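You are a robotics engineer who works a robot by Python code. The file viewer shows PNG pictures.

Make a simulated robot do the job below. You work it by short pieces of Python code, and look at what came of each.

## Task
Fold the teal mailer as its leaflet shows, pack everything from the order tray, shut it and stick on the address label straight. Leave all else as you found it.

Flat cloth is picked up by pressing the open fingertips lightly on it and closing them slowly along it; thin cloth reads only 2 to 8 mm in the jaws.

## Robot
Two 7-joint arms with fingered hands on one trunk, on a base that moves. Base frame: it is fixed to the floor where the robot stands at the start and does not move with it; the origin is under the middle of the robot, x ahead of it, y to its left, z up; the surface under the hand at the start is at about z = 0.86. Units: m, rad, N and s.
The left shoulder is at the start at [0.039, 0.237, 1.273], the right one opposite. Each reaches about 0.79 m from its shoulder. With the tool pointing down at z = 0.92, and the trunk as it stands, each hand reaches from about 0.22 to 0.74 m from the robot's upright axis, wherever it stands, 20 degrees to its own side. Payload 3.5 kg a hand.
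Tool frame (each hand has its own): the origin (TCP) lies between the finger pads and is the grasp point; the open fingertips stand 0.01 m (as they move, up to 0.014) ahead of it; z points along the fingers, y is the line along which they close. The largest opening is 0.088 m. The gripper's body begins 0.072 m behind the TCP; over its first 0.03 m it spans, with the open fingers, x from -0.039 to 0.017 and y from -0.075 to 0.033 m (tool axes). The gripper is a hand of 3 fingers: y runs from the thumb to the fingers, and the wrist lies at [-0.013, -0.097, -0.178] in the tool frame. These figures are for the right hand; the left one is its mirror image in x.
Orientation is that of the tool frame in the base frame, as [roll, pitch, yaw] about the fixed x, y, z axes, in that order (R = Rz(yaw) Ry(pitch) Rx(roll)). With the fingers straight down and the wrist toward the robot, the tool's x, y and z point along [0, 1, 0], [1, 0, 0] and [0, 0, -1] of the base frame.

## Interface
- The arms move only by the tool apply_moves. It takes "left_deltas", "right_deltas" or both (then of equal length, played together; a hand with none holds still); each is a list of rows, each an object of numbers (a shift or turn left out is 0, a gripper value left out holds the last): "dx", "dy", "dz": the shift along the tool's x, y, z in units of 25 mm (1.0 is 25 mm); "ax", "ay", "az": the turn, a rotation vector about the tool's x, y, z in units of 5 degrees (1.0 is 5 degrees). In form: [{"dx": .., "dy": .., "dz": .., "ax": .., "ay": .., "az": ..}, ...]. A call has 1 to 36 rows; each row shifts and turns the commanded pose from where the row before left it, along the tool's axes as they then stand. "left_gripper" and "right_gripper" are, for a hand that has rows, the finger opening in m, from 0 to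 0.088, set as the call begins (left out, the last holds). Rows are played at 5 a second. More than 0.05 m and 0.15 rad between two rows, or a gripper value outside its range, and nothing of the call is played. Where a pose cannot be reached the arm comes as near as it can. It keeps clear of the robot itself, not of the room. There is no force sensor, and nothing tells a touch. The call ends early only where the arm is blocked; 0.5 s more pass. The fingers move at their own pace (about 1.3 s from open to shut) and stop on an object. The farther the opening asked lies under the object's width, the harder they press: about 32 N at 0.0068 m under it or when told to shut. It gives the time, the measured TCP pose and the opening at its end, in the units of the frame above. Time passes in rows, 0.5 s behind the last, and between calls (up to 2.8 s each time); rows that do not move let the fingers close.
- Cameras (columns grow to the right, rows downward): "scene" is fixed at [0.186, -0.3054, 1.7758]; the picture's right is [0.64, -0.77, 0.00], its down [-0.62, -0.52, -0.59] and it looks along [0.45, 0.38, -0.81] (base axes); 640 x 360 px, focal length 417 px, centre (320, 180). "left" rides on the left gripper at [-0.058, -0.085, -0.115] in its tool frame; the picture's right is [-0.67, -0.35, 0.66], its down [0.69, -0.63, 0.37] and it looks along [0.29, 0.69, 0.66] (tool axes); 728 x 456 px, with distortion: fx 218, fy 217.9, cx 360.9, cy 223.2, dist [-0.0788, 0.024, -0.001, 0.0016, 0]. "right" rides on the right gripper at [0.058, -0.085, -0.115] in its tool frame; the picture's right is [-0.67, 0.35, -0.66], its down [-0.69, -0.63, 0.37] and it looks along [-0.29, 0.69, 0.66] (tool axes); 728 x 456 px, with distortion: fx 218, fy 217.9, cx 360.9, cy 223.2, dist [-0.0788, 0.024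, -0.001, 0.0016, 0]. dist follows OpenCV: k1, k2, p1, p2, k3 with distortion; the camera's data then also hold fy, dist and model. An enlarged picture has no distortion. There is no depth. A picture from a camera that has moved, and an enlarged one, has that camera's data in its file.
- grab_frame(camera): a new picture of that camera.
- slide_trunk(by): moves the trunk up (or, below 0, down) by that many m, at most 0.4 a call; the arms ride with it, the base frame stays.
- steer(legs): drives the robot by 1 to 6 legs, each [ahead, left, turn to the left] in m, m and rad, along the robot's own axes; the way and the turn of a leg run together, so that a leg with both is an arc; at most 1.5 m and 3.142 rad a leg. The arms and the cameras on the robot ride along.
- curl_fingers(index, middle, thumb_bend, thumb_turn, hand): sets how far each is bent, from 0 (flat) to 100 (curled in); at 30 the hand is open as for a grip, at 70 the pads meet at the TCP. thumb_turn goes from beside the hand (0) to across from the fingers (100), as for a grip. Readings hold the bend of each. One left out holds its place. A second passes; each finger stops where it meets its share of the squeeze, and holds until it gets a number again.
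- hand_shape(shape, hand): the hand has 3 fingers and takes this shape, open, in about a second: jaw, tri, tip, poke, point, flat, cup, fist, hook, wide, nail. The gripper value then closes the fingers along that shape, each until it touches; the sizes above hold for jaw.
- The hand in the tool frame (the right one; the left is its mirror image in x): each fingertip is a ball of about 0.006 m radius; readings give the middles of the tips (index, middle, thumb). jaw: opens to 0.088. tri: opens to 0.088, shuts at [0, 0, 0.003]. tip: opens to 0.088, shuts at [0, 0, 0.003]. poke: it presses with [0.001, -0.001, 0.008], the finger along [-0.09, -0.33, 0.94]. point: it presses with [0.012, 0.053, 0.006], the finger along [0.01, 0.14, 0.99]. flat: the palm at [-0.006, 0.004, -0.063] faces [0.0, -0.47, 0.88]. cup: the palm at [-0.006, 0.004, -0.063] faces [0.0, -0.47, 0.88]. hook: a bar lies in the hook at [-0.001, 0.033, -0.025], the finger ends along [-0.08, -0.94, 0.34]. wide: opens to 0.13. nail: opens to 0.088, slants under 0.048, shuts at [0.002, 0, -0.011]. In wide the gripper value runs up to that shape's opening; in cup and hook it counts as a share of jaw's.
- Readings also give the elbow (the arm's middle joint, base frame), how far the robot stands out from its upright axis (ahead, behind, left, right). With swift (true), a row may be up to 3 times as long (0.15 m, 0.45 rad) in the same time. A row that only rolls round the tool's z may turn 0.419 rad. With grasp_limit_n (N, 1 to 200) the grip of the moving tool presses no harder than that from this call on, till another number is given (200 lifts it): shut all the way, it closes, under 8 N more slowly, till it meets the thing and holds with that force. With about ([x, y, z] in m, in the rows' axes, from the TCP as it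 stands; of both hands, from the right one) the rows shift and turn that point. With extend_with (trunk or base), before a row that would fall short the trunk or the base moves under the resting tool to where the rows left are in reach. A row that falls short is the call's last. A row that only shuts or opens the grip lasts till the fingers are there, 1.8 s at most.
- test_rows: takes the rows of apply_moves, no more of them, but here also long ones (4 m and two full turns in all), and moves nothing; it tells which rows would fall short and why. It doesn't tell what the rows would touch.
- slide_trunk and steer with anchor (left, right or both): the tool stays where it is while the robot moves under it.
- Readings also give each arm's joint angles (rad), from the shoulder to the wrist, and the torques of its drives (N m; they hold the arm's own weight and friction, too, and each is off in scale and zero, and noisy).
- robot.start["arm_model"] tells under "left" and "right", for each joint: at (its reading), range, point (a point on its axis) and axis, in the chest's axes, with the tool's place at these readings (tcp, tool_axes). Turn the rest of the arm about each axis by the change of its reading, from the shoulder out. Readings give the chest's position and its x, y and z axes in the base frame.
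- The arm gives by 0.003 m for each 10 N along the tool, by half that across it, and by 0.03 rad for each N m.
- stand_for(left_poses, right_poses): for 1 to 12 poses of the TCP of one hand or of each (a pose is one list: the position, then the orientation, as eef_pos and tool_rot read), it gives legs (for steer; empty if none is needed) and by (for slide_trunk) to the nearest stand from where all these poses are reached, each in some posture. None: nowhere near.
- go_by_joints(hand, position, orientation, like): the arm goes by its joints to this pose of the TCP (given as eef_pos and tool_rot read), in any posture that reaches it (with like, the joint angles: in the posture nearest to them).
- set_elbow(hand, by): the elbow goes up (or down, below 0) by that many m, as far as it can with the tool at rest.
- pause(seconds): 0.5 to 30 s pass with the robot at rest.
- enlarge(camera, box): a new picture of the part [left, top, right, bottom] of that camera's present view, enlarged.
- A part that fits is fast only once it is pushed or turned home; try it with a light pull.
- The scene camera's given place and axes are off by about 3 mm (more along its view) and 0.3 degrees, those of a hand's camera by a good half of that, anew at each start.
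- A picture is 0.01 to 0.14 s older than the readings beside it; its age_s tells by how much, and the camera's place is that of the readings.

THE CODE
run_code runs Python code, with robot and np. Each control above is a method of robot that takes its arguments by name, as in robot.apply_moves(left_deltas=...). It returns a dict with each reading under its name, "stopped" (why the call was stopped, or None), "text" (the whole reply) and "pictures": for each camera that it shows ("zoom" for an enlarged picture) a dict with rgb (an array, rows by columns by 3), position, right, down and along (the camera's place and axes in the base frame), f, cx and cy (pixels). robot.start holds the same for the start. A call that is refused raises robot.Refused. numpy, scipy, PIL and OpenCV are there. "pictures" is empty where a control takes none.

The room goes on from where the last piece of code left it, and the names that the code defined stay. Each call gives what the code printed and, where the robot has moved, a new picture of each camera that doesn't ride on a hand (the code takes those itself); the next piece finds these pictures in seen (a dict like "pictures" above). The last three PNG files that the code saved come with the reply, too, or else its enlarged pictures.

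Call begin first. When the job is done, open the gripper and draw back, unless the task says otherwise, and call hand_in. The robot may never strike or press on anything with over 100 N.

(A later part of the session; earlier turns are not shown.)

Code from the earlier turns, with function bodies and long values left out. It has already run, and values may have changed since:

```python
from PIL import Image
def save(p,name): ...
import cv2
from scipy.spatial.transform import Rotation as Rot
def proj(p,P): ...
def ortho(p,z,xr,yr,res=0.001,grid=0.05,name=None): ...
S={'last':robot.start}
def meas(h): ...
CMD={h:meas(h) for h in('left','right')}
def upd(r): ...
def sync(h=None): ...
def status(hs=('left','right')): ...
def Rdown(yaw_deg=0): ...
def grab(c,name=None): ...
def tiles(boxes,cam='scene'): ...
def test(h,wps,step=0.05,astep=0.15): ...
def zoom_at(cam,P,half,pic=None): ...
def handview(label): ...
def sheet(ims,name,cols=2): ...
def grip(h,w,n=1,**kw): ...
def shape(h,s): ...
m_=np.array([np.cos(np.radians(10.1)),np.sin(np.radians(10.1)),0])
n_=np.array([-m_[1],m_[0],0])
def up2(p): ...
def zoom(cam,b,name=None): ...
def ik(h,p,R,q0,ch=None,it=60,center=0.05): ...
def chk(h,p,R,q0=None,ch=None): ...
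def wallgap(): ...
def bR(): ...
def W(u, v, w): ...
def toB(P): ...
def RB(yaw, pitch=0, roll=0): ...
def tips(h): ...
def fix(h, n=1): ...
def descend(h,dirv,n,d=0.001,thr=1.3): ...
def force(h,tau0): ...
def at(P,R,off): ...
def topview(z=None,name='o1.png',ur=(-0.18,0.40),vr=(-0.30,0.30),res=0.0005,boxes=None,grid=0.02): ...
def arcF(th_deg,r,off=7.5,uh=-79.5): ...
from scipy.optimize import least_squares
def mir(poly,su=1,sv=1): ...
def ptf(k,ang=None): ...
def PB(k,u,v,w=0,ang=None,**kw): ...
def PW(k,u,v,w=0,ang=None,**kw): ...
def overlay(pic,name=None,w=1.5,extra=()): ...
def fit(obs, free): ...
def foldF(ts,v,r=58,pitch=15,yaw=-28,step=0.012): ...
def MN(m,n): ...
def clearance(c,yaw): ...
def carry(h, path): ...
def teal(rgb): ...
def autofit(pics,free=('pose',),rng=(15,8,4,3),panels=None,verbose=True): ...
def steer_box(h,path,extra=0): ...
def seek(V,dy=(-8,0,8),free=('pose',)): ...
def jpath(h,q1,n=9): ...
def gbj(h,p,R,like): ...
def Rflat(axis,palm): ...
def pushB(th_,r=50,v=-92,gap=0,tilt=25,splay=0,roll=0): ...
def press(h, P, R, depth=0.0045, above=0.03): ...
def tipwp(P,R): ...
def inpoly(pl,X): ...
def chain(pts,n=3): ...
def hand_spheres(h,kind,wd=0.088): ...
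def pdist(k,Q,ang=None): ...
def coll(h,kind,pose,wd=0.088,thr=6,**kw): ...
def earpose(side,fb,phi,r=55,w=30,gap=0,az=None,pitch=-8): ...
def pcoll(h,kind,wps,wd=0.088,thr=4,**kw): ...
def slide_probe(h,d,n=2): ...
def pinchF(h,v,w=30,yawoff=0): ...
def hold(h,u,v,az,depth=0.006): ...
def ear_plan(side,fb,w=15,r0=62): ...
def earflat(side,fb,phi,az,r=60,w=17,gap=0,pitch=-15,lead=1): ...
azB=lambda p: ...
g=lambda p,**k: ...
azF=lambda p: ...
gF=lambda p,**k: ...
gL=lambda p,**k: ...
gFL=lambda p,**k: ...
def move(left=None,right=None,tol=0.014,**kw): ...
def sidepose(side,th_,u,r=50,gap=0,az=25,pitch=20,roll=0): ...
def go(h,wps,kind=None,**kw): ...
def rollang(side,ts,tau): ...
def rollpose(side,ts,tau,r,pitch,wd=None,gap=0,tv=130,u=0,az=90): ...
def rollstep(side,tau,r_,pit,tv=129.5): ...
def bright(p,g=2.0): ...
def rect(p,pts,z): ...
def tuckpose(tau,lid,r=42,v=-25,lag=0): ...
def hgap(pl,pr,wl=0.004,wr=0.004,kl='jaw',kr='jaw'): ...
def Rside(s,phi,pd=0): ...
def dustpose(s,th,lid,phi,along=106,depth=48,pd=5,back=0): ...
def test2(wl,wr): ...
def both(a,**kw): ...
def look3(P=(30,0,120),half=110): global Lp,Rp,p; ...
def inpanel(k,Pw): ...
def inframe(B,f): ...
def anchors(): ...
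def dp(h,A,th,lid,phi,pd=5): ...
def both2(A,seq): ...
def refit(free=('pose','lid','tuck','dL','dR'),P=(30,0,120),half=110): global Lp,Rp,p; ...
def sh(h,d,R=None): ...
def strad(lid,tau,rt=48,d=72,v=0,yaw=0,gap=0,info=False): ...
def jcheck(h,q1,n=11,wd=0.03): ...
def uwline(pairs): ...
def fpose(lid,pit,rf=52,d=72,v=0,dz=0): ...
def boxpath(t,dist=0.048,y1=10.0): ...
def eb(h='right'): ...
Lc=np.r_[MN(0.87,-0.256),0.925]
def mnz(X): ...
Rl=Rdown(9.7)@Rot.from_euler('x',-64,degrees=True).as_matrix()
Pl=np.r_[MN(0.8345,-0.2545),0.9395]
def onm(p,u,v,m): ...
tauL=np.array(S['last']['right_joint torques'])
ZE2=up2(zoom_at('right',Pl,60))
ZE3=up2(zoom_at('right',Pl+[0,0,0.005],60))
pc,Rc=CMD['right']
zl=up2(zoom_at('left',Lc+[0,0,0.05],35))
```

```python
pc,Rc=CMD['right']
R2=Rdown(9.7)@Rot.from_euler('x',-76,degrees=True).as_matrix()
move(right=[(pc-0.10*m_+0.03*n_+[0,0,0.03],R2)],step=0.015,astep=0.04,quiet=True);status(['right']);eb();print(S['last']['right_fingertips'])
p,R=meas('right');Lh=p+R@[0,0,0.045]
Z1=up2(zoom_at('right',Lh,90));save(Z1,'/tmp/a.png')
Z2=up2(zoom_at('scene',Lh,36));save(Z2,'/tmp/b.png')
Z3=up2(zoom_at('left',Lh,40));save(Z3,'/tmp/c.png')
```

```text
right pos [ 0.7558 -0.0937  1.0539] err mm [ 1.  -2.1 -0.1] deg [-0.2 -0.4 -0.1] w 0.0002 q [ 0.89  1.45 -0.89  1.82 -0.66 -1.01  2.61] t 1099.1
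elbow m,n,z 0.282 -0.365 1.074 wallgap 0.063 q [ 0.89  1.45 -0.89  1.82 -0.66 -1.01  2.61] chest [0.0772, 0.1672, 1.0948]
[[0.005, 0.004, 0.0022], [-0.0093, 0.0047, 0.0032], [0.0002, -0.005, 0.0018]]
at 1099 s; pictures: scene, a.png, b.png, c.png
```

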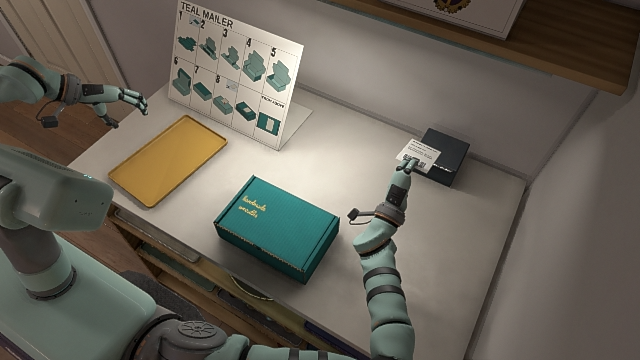

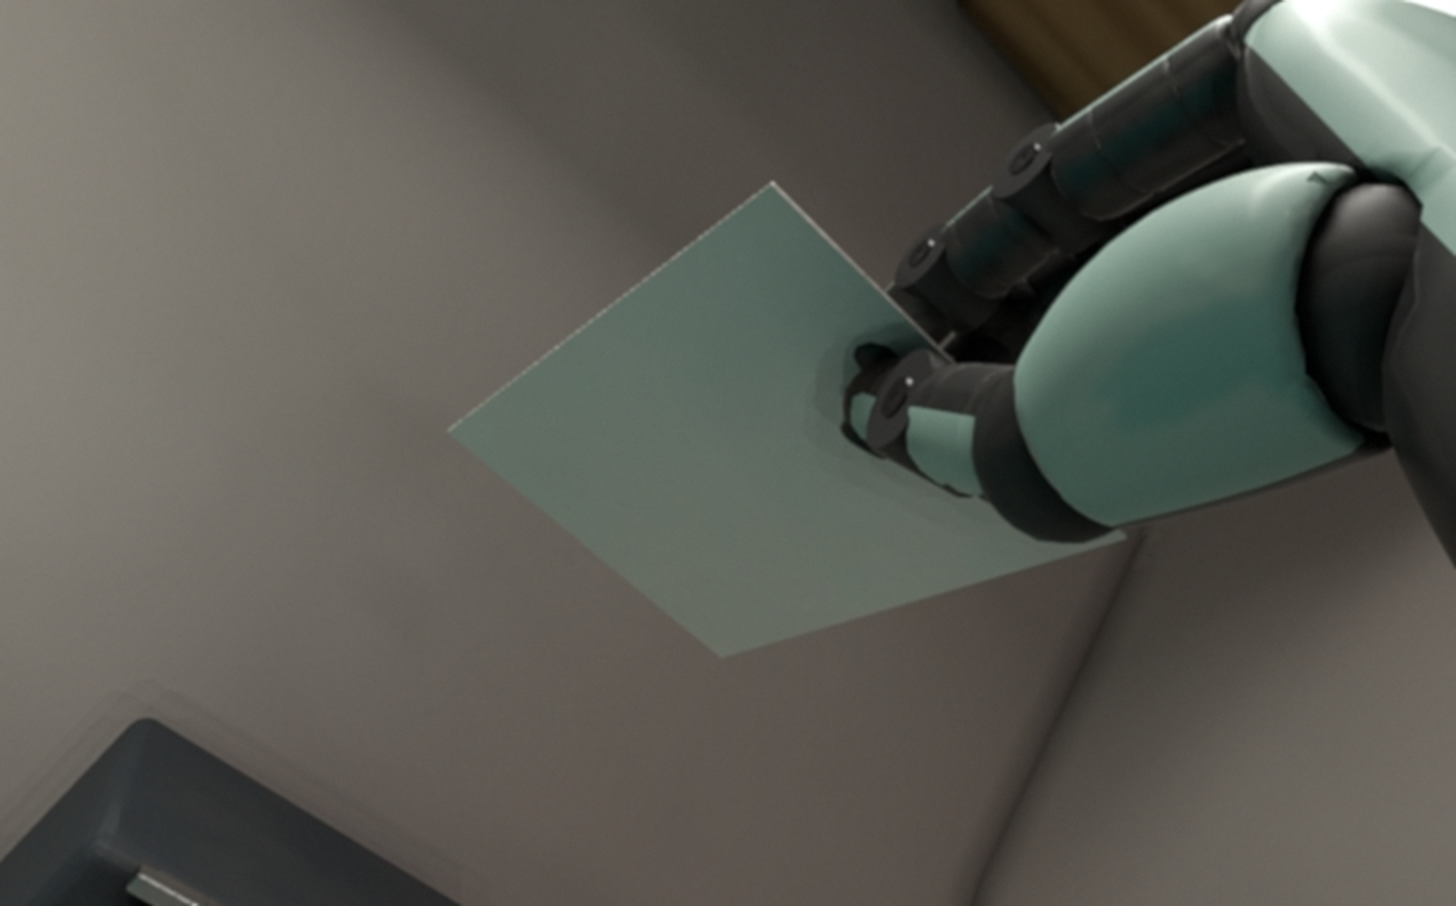

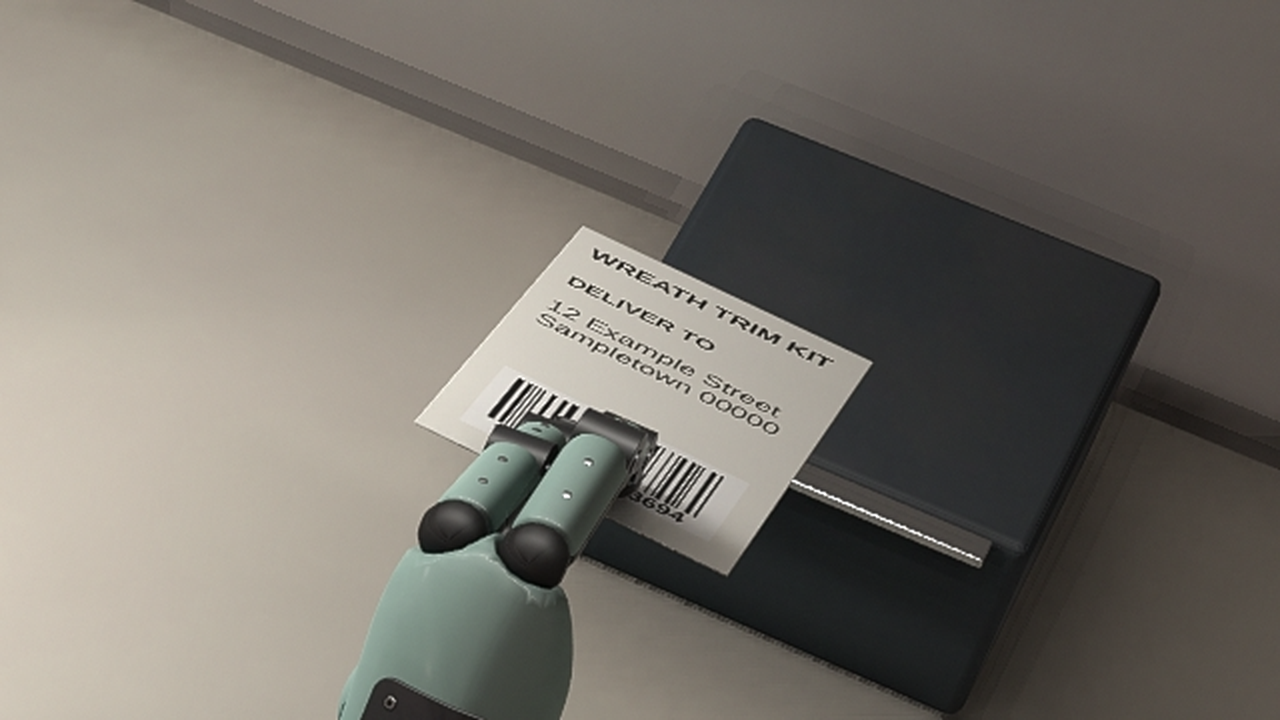

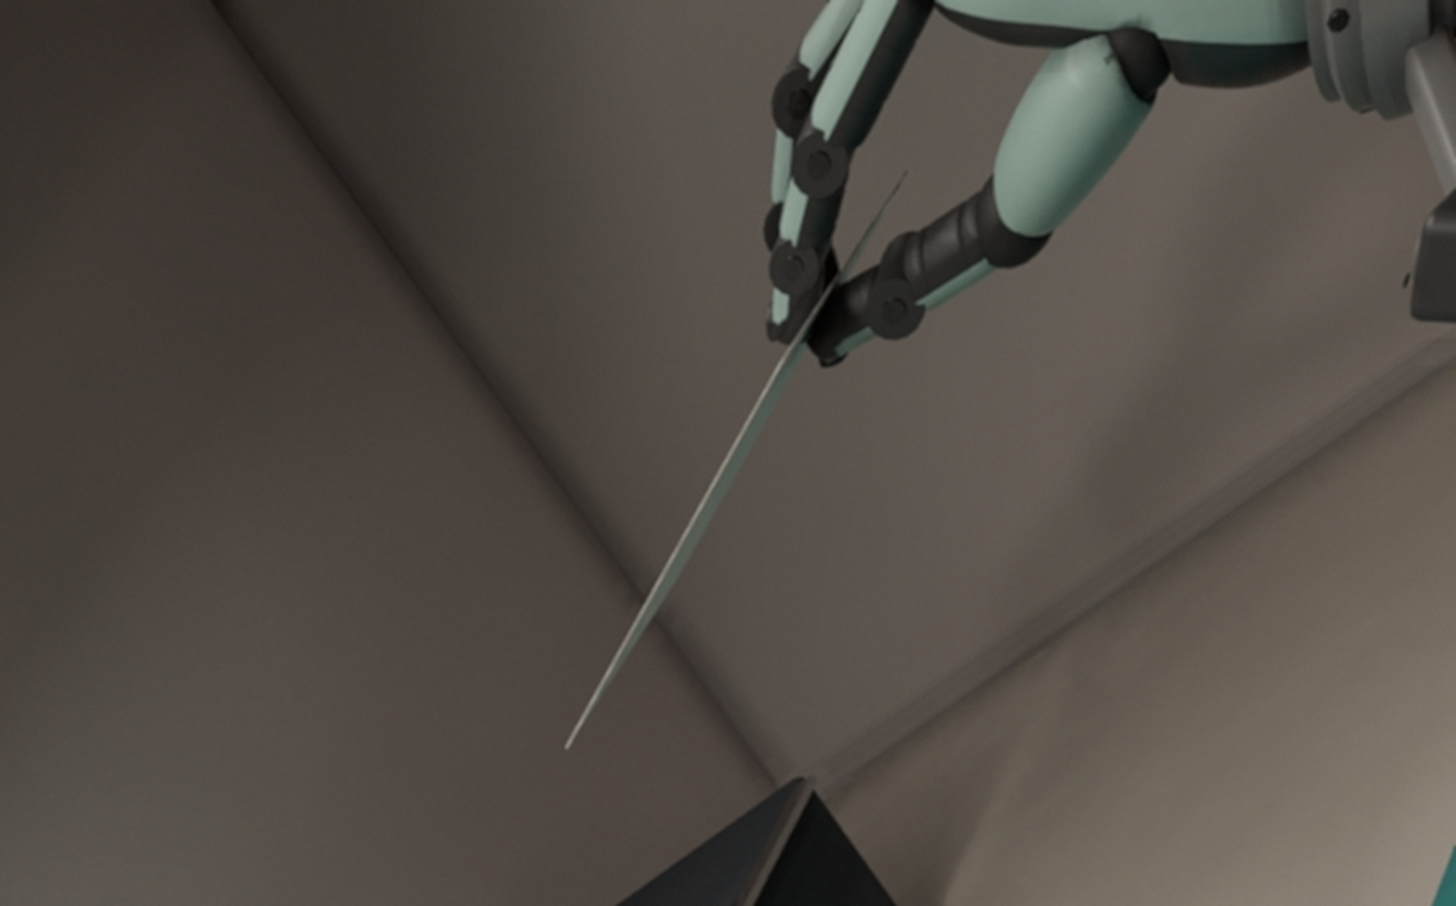

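```python
LW,LL=0.0755,0.113
LC=np.array([[-LL/2,LW/2,0],[LL/2,LW/2,0],[LL/2,-LW/2,0],[-LL/2,-LW/2,0]]) # NL, FL, FR, NR ; x along, y left
def fitlab(obs,c0,R0,verbose=True):
    def f(x):
        Rr=Rot.from_rotvec(x[3:]).as_matrix()@R0;P=x[:3]+LC@Rr.T;res=[]
        for pic,pts in obs:
            for i,q in enumerate(pts):
                if q is not None:
                    d=(P[i]-pic['position'])@pic['along'];res+=list((proj(pic,P[i])-np.array(q))*d/pic['f']*1000)
        return np.array(res)
    s=least_squares(f,np.r_[c0,0,0,0]);Rr=Rot.from_rotvec(s.x[3:]).as_matrix()@R0
    if verbose: print('rms mm',round(float(np.sqrt((s.fun**2).mean())),2),'c',np.round(s.x[:3],4),'roll,pitch,yaw',np.round(Rot.from_matrix(Rr).as_euler('xyz',degrees=True),2))
    return s.x[:3],Rr
p,R=meas('right');R0=np.stack([R[:,2],R[:,0],R[:,1]],1)
o1=(Z1,[(773,182),(447,431),(722,658),(1128,537)]);o2=(Z2,[(415,422),(584,225),(874,362),(728,575)]);o3=(Z3,[None,(567,748),None,(907,172)])
for obs in ([o1],[o2],[o1,o2],[o1,o2,o3]):
    c,Rr=fitlab(obs,Lh,R0)
    print('  in tool: c',np.round(R.T@(c-p)*1000,1),'rot',np.round(Rot.from_matrix(R0.T@Rr).as_euler('xyz',degrees=True),2))
c,Rr=fitlab([o1,o2],Lh,R0,False)
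LT=(R.T@(c-p),R.T@Rr)
for pitch in (60,64,70,76,80):
    for w in (88,92):
        print(pitch,w,coll('right','jaw',(W(-45,-20,w),RB(0,pitch)),0.0,thr=12))
```

```text
rms mm 0.03 c [ 0.8    -0.0889  1.0372] roll,pitch,yaw [ 2.07 19.12  8.72]
  in tool: c [-2.6 -5.8 47.1] rot [ 2.51  5.54 -0.79]
rms mm 0.05 c [ 0.7968 -0.0893  1.0381] roll,pitch,yaw [ 2.33 19.16  8.41]
  in tool: c [-2.5 -5.7 43.7] rot [ 2.84  5.58 -1.09]
rms mm 0.31 c [ 0.7982 -0.0887  1.0367] roll,pitch,yaw [ 2.16 18.93  8.48]
  in tool: c [-2.1 -6.7 45.5] rot [ 2.65  5.35 -1.03]
rms mm 1.32 c [ 0.7994 -0.0885  1.0373] roll,pitch,yaw [ 2.26 19.1   8.55]
  in tool: c [-2.1 -5.9 46.5] rot [ 2.74  5.52 -0.96]
60 88 ['thumb-F:6', 'thumb-lid:1', 'thumb-tuck:6']
60 92 ['thumb-F:10', 'thumb-lid:5', 'thumb-tuck:10']
64 88 ['thumb-F:4', 'thumb-lid:1', 'thumb-tuck:4']
64 92 ['thumb-F:8', 'thumb-lid:5', 'thumb-tuck:8']
70 88 ['thumb-F:0', 'thumb-lid:-0', 'thumb-tuck:1']
70 92 ['thumb-F:4', 'thumb-lid:4', 'thumb-tuck:5']
76 88 ['thumb-F:-3', 'thumb-lid:-3', 'thumb-tuck:-1']
76 92 ['thumb-F:1', 'thumb-lid:1', 'thumb-tuck:2']
80 88 ['thumb-F:-6', 'thumb-lid:-5', 'thumb-tuck:-4']
80 92 ['thumb-F:-2', 'thumb-lid:-1', 'thumb-tuck:-0']
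at 1099 s; pictures: none, as the robot has not moved
```

```python
r=upd(robot.steer(legs=[[-0.15,0,0]]));print(r['stopped']);sync('left');sync('right');eb();print(r['robot x, y, heading'])
r=upd(robot.slide_trunk(by=0.08));print(r['stopped']);sync('left');sync('right');eb();status();print(S['last']['right_fingertips'])
Pa=W(-43,-19,94);Ra=RB(0,72)
wps=[(Pa+[0,0,0.10],Ra),(Pa+[0,0,0.03],Ra),(Pa,Ra),(Pa-0.05*m_,Ra)]
print(test('right',wps))
q=None
for p,R in wps: q=chk('right',p,R,q)
ZBx=zoom('scene',[196,168,364,290],'/tmp/a.png')
```

```text
None
elbow m,n,z 0.13 -0.365 1.075 wallgap 0.063 q [ 0.89  1.45 -0.9   1.82 -0.66 -1.01  2.61] chest [-0.0691, 0.1399, 1.0958]
[-0.1045, 0.1341, 0.173]
None
elbow m,n,z 0.114 -0.28 0.988 wallgap 0.148 q [ 0.51  0.75 -0.03  1.65 -0.75 -0.26  1.58] chest [-0.0995, 0.1355, 1.1804]
left pos [0.276  0.4339 1.168 ] err mm [0. 0. 0.] deg [0. 0. 0.] w 0.0586 q [ 1.02  1.78 -0.5   2.26  2.02 -0.95  0.55] t 1102.6
right pos [ 0.608  -0.1201  1.1335] err mm [0. 0. 0.] deg [0. 0. 0.] w 0.0002 q [ 0.51  0.75 -0.03  1.65 -0.75 -0.26  1.58] t 1102.6
[[0.005, 0.004, 0.0022], [-0.0093, 0.0047, 0.0032], [0.0011, -0.0053, 0.0024]]
every row is in reach
right fingertips at the last pose, as now bent (base frame): [[0.421, 0.065, 0.959], [0.423, 0.051, 0.959], [0.418, 0.06, 0.951]]
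right q [ 0.33  0.42 -0.41  2.07 -0.77 -0.78  1.42] err 0.0 0.0 margin 0.44 elbow [ 0.098 -0.18   0.911]
right q [ 0.22  0.32 -0.4   1.91 -1.22 -0.61  1.71] err 0.0 0.0 margin 0.61 elbow [ 0.06  -0.163  0.893]
right q [ 0.22  0.35 -0.45  1.82 -1.37 -0.66  1.93] err 0.0 0.0 margin 0.69 elbow [ 0.059 -0.17   0.895]
right q [ 0.09  0.39 -0.5   1.98 -1.36 -0.71  1.9 ] err 0.0 0.0 margin 0.53 elbow [ 0.021 -0.19   0.893]
at 1103 s; pictures: scene, a.png
```

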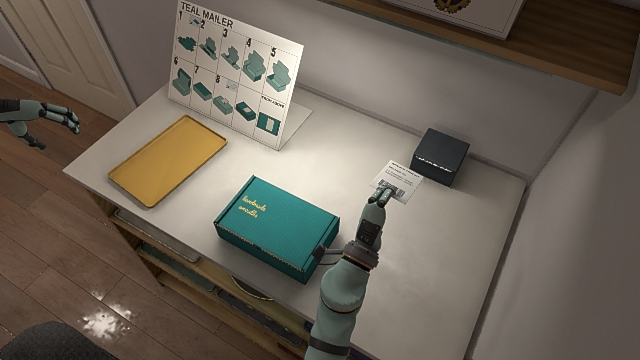

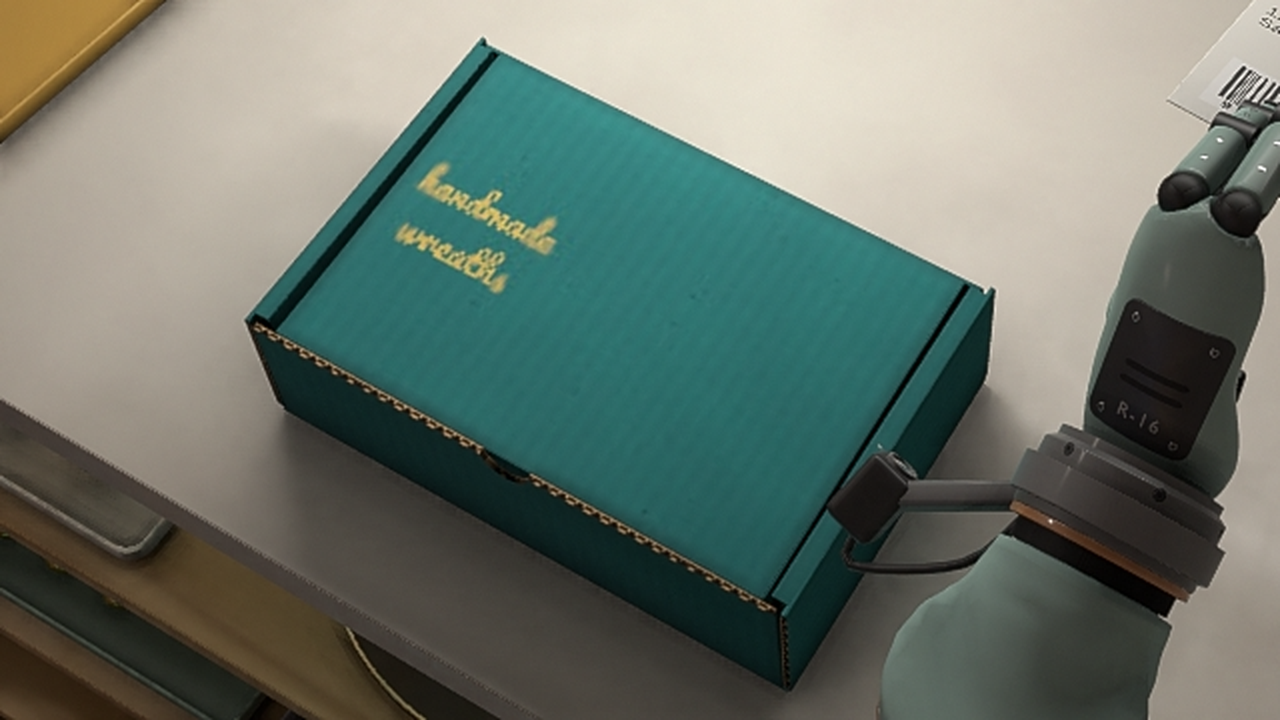

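```python
for z in (0.933,0.936):
    cl,a1,a2=rect(ZBx,[(277,331),(499,55),(962,287),(769,597)],z)
    rect(ZBx,[(247,319),(483,39),(994,289),(786,614)],z+0.002)
ZBx['rgb'].shape
ortho(ZBx,0.9345,(0.39,0.63),(-0.06,0.25),res=0.00025,grid=0.05,name='/tmp/a.png')
z=zoom('scene',[60,295,150,355],'/tmp/b.png')
```

```text
centre [0.5025 0.0909 0.933 ] sides 152.7 225.9 az 10.9 -80.1
centre [0.5028 0.0912 0.935 ] sides 158.9 247.8 az 9.8 -80.0
centre [0.5013 0.0895 0.936 ] sides 152.2 225.1 az 10.9 -80.1
centre [0.5016 0.0898 0.938 ] sides 158.4 246.9 az 9.8 -80.0
at 1103 s; pictures: a.png, b.png
```

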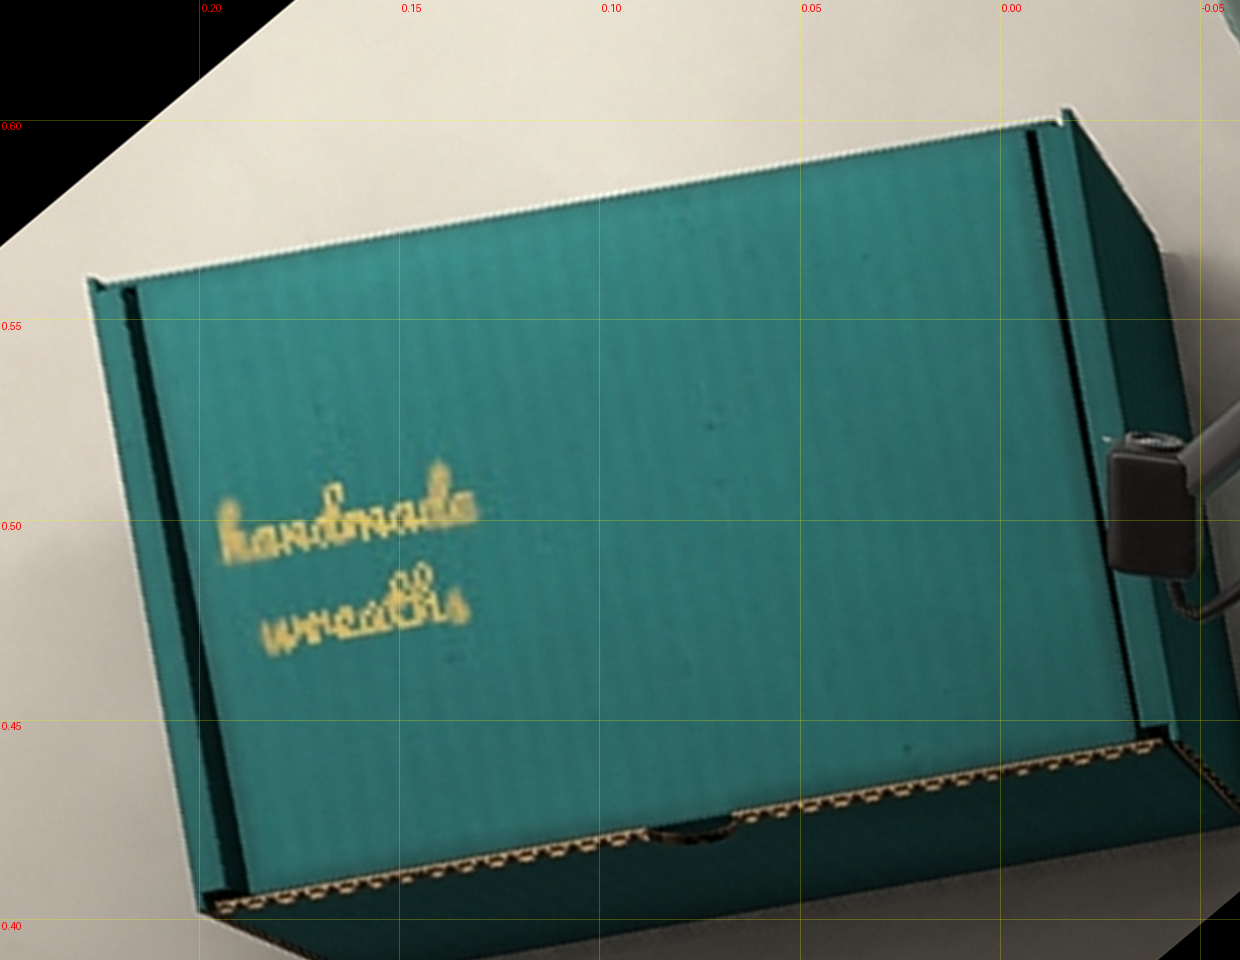

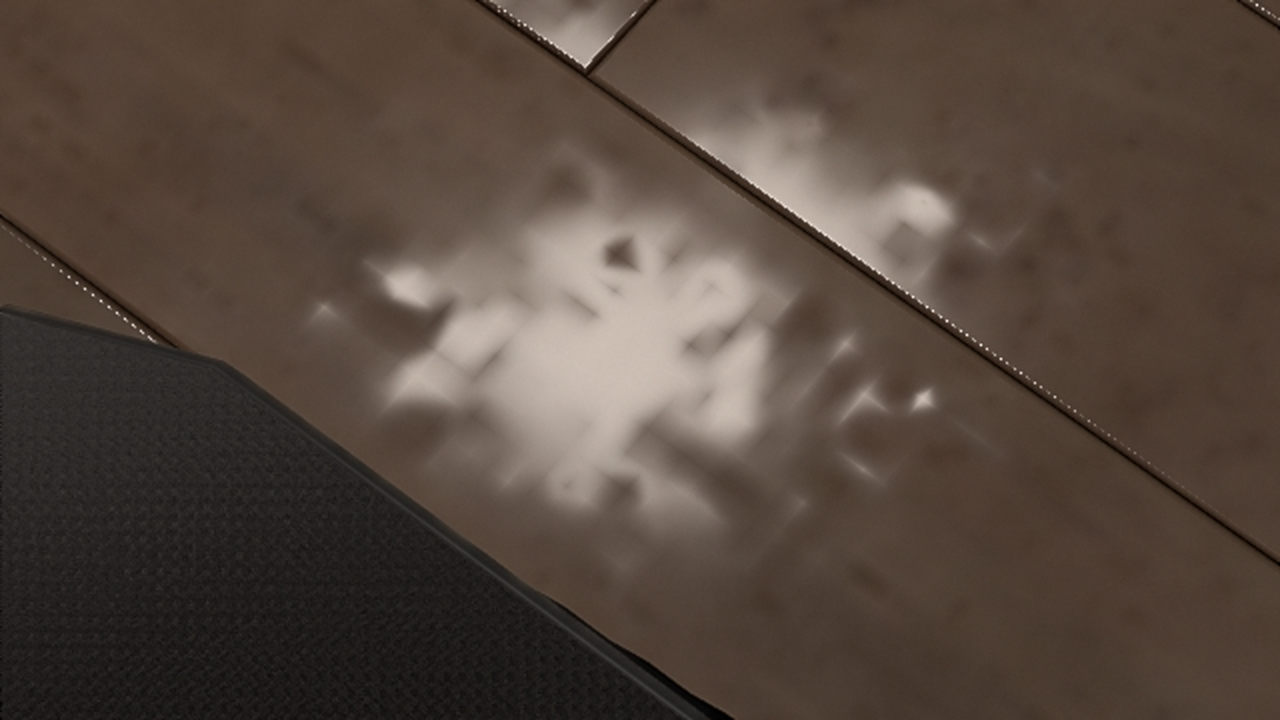

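```python
cS=np.array([0.5020,0.0903,0.9345]);RS=Rot.from_euler('z',10.1,degrees=True).as_matrix()
ADJ=dict(du=0,dv=0,yaw=10.4,roll=0)
cH=np.array([0.5055,0.0925,0.9335])
def labR(slope): return Rot.from_euler('xyz',[ADJ['roll'],slope,ADJ['yaw']],degrees=True).as_matrix()
def labpose(slope,hfar):
    Rb=Rot.from_euler('z',ADJ['yaw'],degrees=True).as_matrix()
    F=cH+Rb@np.array([56.5+ADJ['du'],-20.5+ADJ['dv'],hfar])/1000
    Rr=labR(slope);c=F-Rr[:,0]*LL/2
    Rt=Rr@LT[1].T
    return c-Rt@LT[0],Rt
w1=labpose(23,25)
print(toB(w1[0]))
p0,R0_=CMD['right']
mid=(w1[0]+[0,0,0.08],w1[1])
print(test('right',[mid,w1]))
move(right=[((p0+mid[0])/2+[0,0,0.01],w1[1])],step=0.02,quiet=True);eb()
move(right=[mid],step=0.02,quiet=True);eb()
move(right=[w1],step=0.012,quiet=True);fix('right');eb();status(['right']);print(S['last']['right_fingertips'])
Z2=zoom('scene',[236,180,348,264],'/tmp/a.png')
p,R=meas('right');Lh=p+R@[0,0,0.045]
Z1=up2(zoom_at('right',Lh,90));save(Z1,'/tmp/b.png')
```

```text
[-38.6075 -21.0339 138.2509]
every row is in reach
right fingertips at the last pose, as now bent (base frame): [[0.474, 0.073, 1.003], [0.477, 0.059, 1.004], [0.472, 0.068, 0.995]]
elbow m,n,z 0.096 -0.287 0.983 wallgap 0.141 q [ 0.46  0.78 -0.24  1.98 -0.44 -0.64  1.44] chest [-0.0996, 0.1355, 1.1803]
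elbow m,n,z 0.084 -0.222 0.93 wallgap 0.206 q [ 0.4   0.53 -0.44  2.13 -0.62 -0.85  1.39] chest [-0.0998, 0.1358, 1.1801]
elbow m,n,z 0.049 -0.203 0.905 wallgap 0.225 q [ 0.28  0.45 -0.46  1.95 -1.08 -0.69  1.69] chest [-0.0991, 0.1362, 1.1793]
right pos [0.4732 0.0674 0.9997] err mm [ 0.5  0.3 -1.1] deg [-0.  -0.1 -0. ] w 0.0003 q [ 0.28  0.45 -0.46  1.95 -1.08 -0.69  1.69] t 1109.0
[[0.0062, 0.0037, 0.0026], [-0.0094, 0.0042, 0.0036], [0.0011, -0.0053, 0.0024]]
at 1109 s; pictures: scene, a.png, b.png
```

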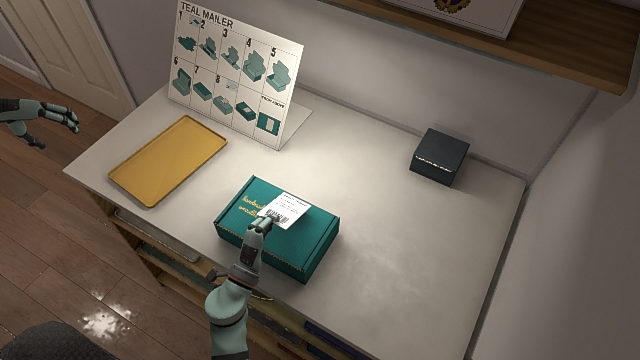

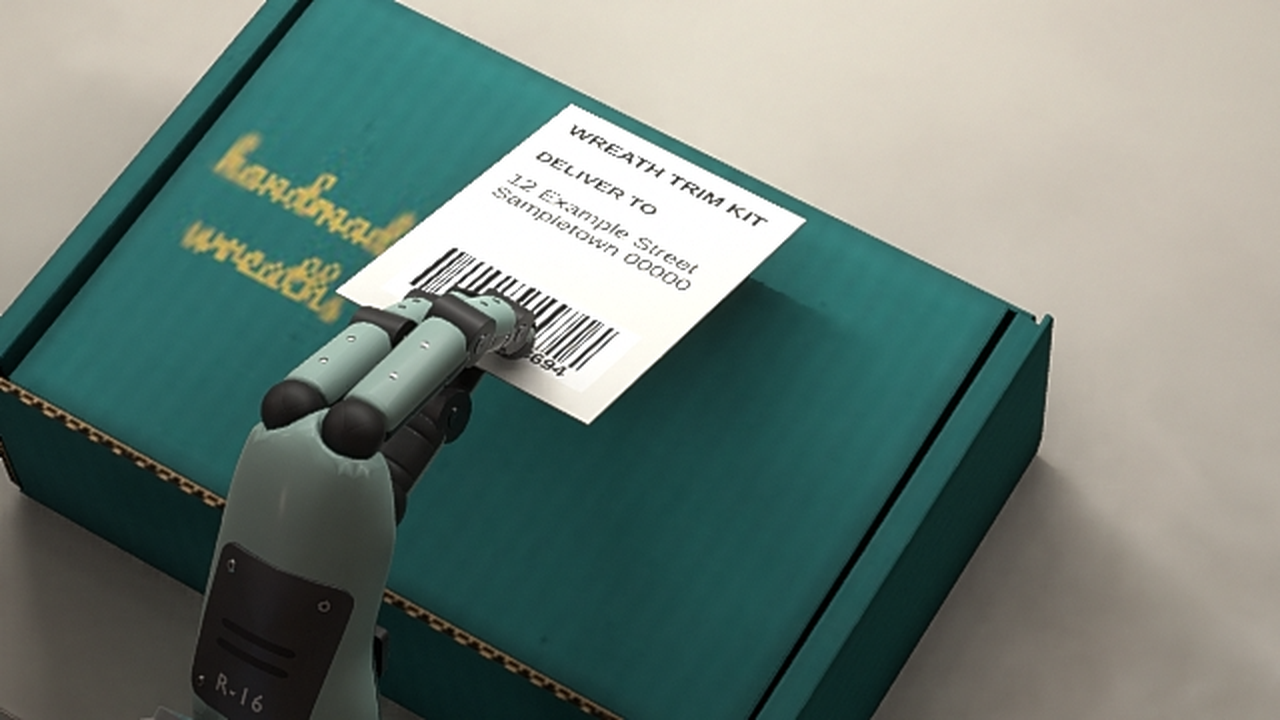

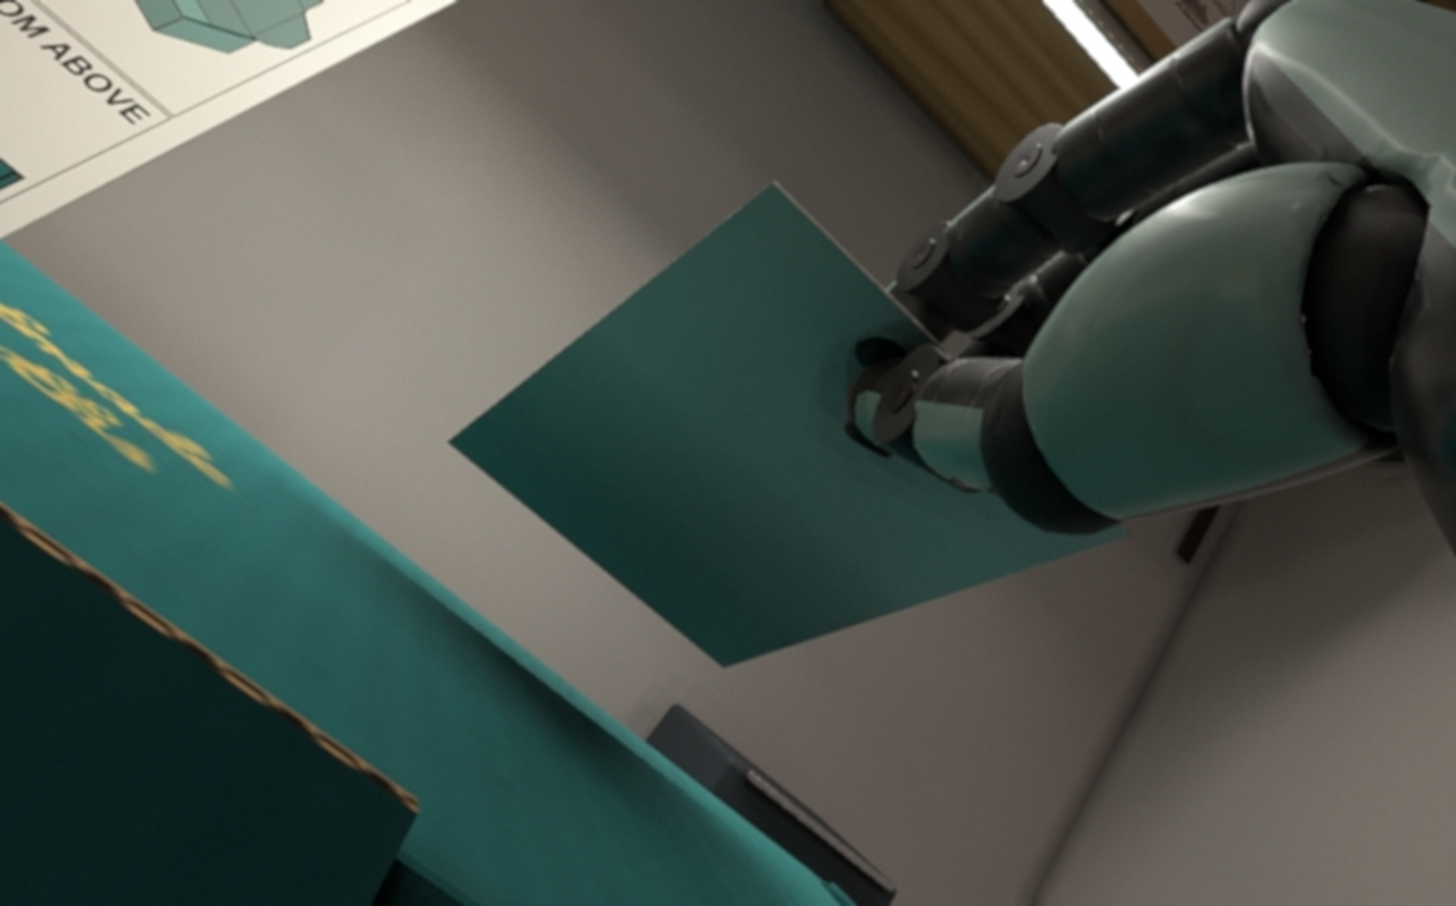

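```python
def inS(c,Rr):
    P=c+LC@Rr.T;Q=(P-cS)@RS*1000
    print('corners in lid frame (scene) NL,FL,FR,NR',np.round(Q,1).tolist(),'rpy',np.round(Rot.from_matrix(RS.T@Rr).as_euler('xyz',degrees=True),2))
p,R=meas('right');R0=np.stack([R[:,2],R[:,0],R[:,1]],1)
o1=(Z1,[(775,181),(449,442),(724,667),(1130,534)]);o2=(Z2,[(335,290),(571,102),(806,219),(588,424)])
for obs in ([o1],[o2],[o1,o2]):
    c,Rr=fitlab(obs,Lh,R0);inS(c,Rr)
    print('  in tool: c',np.round(R.T@(c-p)*1000,1),'rot',np.round(Rot.from_matrix(R0.T@Rr).as_euler('xyz',degrees=True),2))
LT=(R.T@(c-p),R.T@Rr)
print(S['last']['left_fingertips'],S['last']['left_shape'])
for az in (-40,-60,-75):
  for pitch in (20,35,45):
    Rq=RB(az,pitch);Pq=W(35,-15,85)
    print(az,pitch,end=' ');chk('left',Pq,Rq)
```

```text
rms mm 0.11 c [0.5168 0.0725 0.98  ] roll,pitch,yaw [-0.17 24.41 10.17]
corners in lid frame (scene) NL,FL,FR,NR [[-40.1, 17.5, 68.7], [62.8, 17.7, 22.0], [63.0, -57.8, 22.2], [-39.9, -58.0, 68.9]] rpy [-0.17 24.41  0.07]
  in tool: c [-3.7 -5.7 47.7] rot [ 2.6   6.82 -1.13]
rms mm 0.02 c [0.5141 0.072  0.9845] roll,pitch,yaw [ 0.42 24.42  9.98]
corners in lid frame (scene) NL,FL,FR,NR [[-42.5, 17.7, 73.6], [60.4, 17.5, 26.8], [60.0, -58.0, 26.3], [-42.9, -57.8, 73.1]] rpy [ 0.42 24.42 -0.12]
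  in tool: c [-3.7 -2.2 43.7] rot [ 3.25  6.84 -1.3 ]
rms mm 0.56 c [0.5159 0.0733 0.98  ] roll,pitch,yaw [ 0.22 24.22  9.92]
corners in lid frame (scene) NL,FL,FR,NR [[-40.7, 18.7, 68.9], [62.4, 18.4, 22.5], [62.0, -57.1, 22.2], [-41.0, -56.7, 68.6]] rpy [ 0.22 24.22 -0.18]
  in tool: c [-2.6 -5.8 46.9] rot [ 3.06  6.64 -1.37]
[[-0.0048, 0.0366, 0.003], [0.0094, 0.0365, 0.0034], [0.0001, -0.0367, 0.0019]] jaw
-40 20 left q [ 1.42  0.14 -1.14  0.92  0.92 -0.71  0.78] err 0.0 0.0 margin 0.54 elbow [0.207 0.366 1.106]
-40 35 left q [ 1.24  0.17 -1.06  1.07  0.32 -0.53  1.07] err 0.0 0.0 margin 0.57 elbow [0.19  0.389 1.059]
-40 45 left q [ 1.09  0.12 -0.92  1.08 -0.14 -0.39  1.2 ] err 0.0 0.0 margin 0.52 elbow [0.168 0.385 1.019]
-60 20 left q [ 1.39  0.07 -0.88  0.67  1.58 -0.72 -0.28] err 0.0 0.0 margin 0.47 elbow [0.204 0.35  1.1  ]
-60 35 left q [ 1.58  0.24 -1.73  0.84  0.76  0.2   0.88] err 0.0 0.0 margin 0.64 elbow [0.217 0.384 1.146]
-60 45 left q [ 1.4   0.24 -1.46  0.84  0.74  0.27  0.56] err 0.0 0.0 margin 0.64 elbow [0.205 0.398 1.099]
-75 20 left q [ 1.39 -0.04 -0.51  0.46  1.71 -1.03 -0.73] err 0.0196 0.004 margin 0.36 elbow [0.202 0.325 1.102]
-75 35 left q [ 1.42 -0.11 -0.05  0.19  1.79 -1.01 -1.25] err 0.0023 0.004 margin 0.16 elbow [0.203 0.315 1.113]
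-75 45 left q [ 1.4  -0.12  0.22  0.11  1.83 -1.06 -1.51] err 0.0052 0.003 margin 0.07 elbow [0.203 0.32  1.109]
at 1109 s; pictures: none, as the robot has not moved
```

```python
ADJ['du']=-4
shape('left','poke');print(S['last']['left_fingertips'])
pf=labpose(23,-22)
print(toB(pf[0]))
tipL=np.array([-0.001,-0.001,0.008])
for az in (-45,-55,-62):
  for pitch in (15,25,35):
    Rq=RB(az,pitch);pose=at(W(38,-19,76),Rq,tipL)
    try: g=hgap(pose,pf,0.0,0.0)
    except Exception as e: g=str(e)
    print(az,pitch,g,end=' ');chk('left',*pose)
```

```text
[[-0.0015, 0.0059, 0.0042], [0.0077, -0.0036, -0.035], [-0.0098, 0.0014, -0.0325]]
[-44.6992 -20.9059  89.8048]
-45 15 [(30, 'cam', 'index'), (40, 'cam', 'palm')] left q [ 1.47  0.07 -1.09  0.74  1.23 -0.72  0.42] err 0.0 0.0 margin 0.47 elbow [0.209 0.344 1.118]
-45 25 [(23, 'cam', 'index'), (30, 'cam', 'palm')] left q [ 1.38  0.16 -1.14  0.93  0.91 -0.54  0.64] err 0.0 0.0 margin 0.56 elbow [0.205 0.377 1.096]
-45 35 [(26, 'cam', 'index'), (28, 'cam', 'palm')] left q [ 1.26  0.18 -1.08  1.02  0.48 -0.4   0.85] err 0.0 0.0 margin 0.58 elbow [0.192 0.393 1.065]
-55 15 [(47, 'cam', 'index'), (52, 'thumb', 'index')] left q [ 1.46  0.02 -0.94  0.59  1.51 -0.76 -0.09] err 0.0 0.0 margin 0.42 elbow [0.207 0.332 1.116]
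-55 25 [(45, 'cam', 'index'), (49, 'thumb', 'index')] left q [ 1.37  0.14 -1.06  0.81  1.43 -0.5  -0.04] err 0.0 0.0 margin 0.54 elbow [0.204 0.372 1.096]
-55 35 [(46, 'thumb', 'index'), (49, 'cam', 'index')] left q [ 1.46  0.25 -1.47  0.91  1.18 -0.03  0.34] err 0.0 0.0 margin 0.65 elbow [0.21  0.395 1.118]
-62 15 [(55, 'thumb', 'index'), (60, 'cam', 'index')] left q [ 1.5  -0.07 -0.7   0.34  1.64 -0.85 -0.49] err 0.0 0.0 margin 0.3 elbow [0.204 0.304 1.128]
-62 25 [(54, 'thumb', 'index'), (59, 'thumb', 'middle')] left q [ 1.34  0.06 -0.81  0.66  1.66 -0.67 -0.48] err 0.0 0.0 margin 0.46 elbow [0.2   0.353 1.087]
-62 35 [(52, 'thumb', 'index'), (59, 'index', 'index')] left q [ 1.21  0.07 -0.71  0.76  1.72 -0.55 -0.72] err 0.0 0.0 margin 0.47 elbow [0.187 0.367 1.054]
at 1111 s; pictures: scene
```

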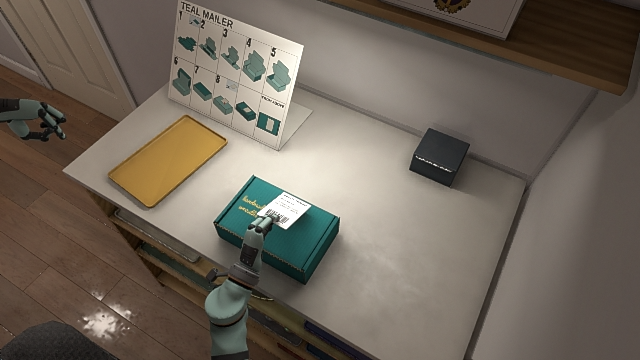

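```python
RL_=RB(-52,30)
def lpose(u,v,h): # ball centre of left index, h = gap under ball to lid
    Rb=Rot.from_euler('z',ADJ['yaw'],degrees=True).as_matrix()
    P=cH+Rb@np.array([u,v,h+6])/1000
    return at(P,RL_,S['last']['left_fingertips'][0])
wps=[lpose(10,110,150),lpose(38,-10,70)]
print(test('left',wps+[lpose(38,-19,0)]))
print(hgap(wps[1],CMD['right'],0,0))
go('left',wps,step=0.03,quiet=True);fix('left');status();print(S['last']['right_fingertips'])
pl=grab('left');Image.fromarray(pl['rgb']).resize((1456,912),Image.LANCZOS).save('/tmp/b.png')
```

```text
every row is in reach
left fingertips at the last pose, as now bent (base frame): [[0.546, 0.08, 0.942], [0.531, 0.105, 0.971], [0.524, 0.087, 0.971]]
[(47, 'thumb', 'index'), (52, 'cam', 'index')]
left pos [0.5407 0.0968 1.0095] err mm [ 0.4  1.4 -0.7] deg [ 0.2  0.1 -0. ] w 0.0 q [ 1.33  0.26 -0.93  1.12  1.08 -0.63  0.35] t 1115.7
right pos [0.4728 0.0648 0.9988] err mm [ 0.1 -2.3 -2. ] deg [ 0.  -0.  -0.1] w 0.0003 q [ 0.28  0.45 -0.46  1.96 -1.07 -0.69  1.69] t 1115.7
[[0.0039, 0.0045, 0.002], [-0.0094, 0.0036, 0.0035], [0.0, -0.0048, 0.002]]
at 1116 s; pictures: scene, b.png
```

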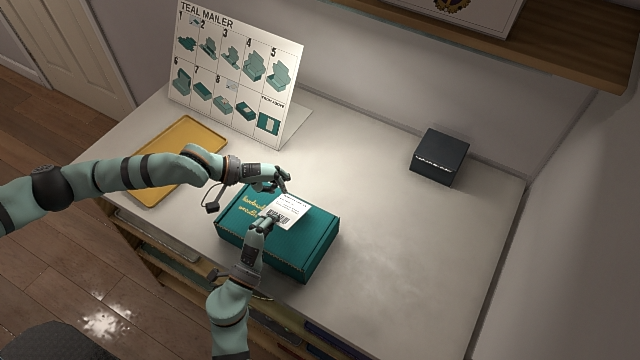

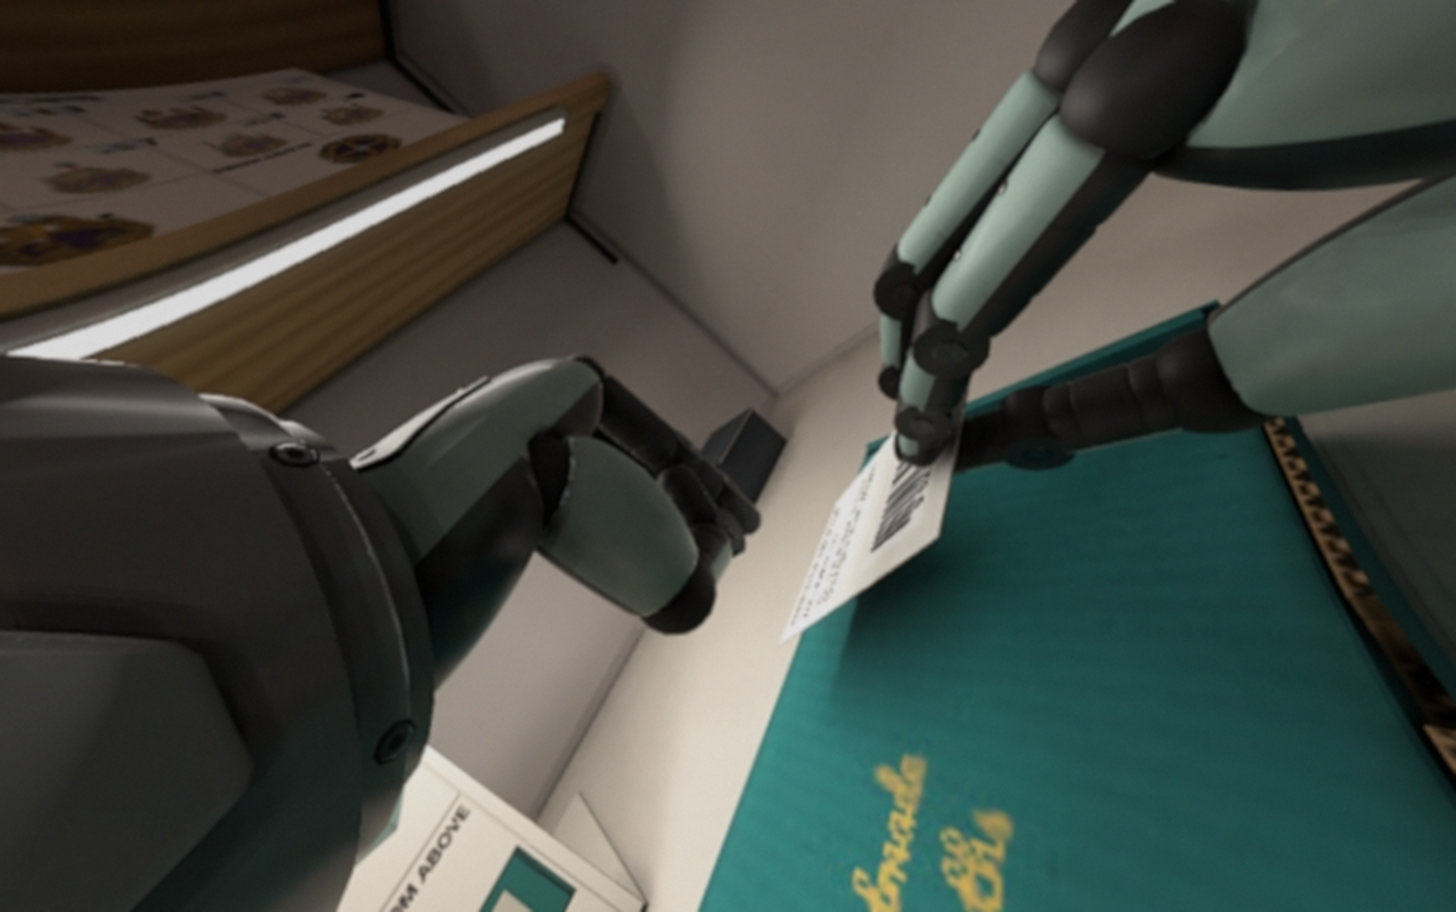

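```python
def labcorners(pic,thr=175):
    g=pic['rgb'].astype(np.float32).min(-1)
    M=(cv2.GaussianBlur(g,(0,0),1)>thr).astype(np.uint8)
    return M
move(right=[labpose(23,6)],step=0.006,quiet=True);fix('right');status(['right']);print(S['last']['right_fingertips'])
Z2=zoom('scene',[236,180,348,264],'/tmp/a.png')
p,R=meas('right');Lh=p+R@[0,0,0.045]
Z1=up2(zoom_at('right',Lh,90));save(Z1,'/tmp/b.png')
Z3=up2(zoom_at('left',Lh,80));save(Z3,'/tmp/c.png')
```

```text
right pos [0.4658 0.066  0.9796] err mm [-0.9 -0.1 -0.7] deg [ 0.1 -0.  -0.1] w 0.0008 q [ 0.24  0.44 -0.48  1.91 -1.26 -0.67  1.85] t 1118.2
[[0.0045, 0.0038, 0.0029], [-0.0094, 0.0036, 0.0035], [0.0, -0.0049, 0.0004]]
at 1118 s; pictures: scene, a.png, b.png, c.png
```

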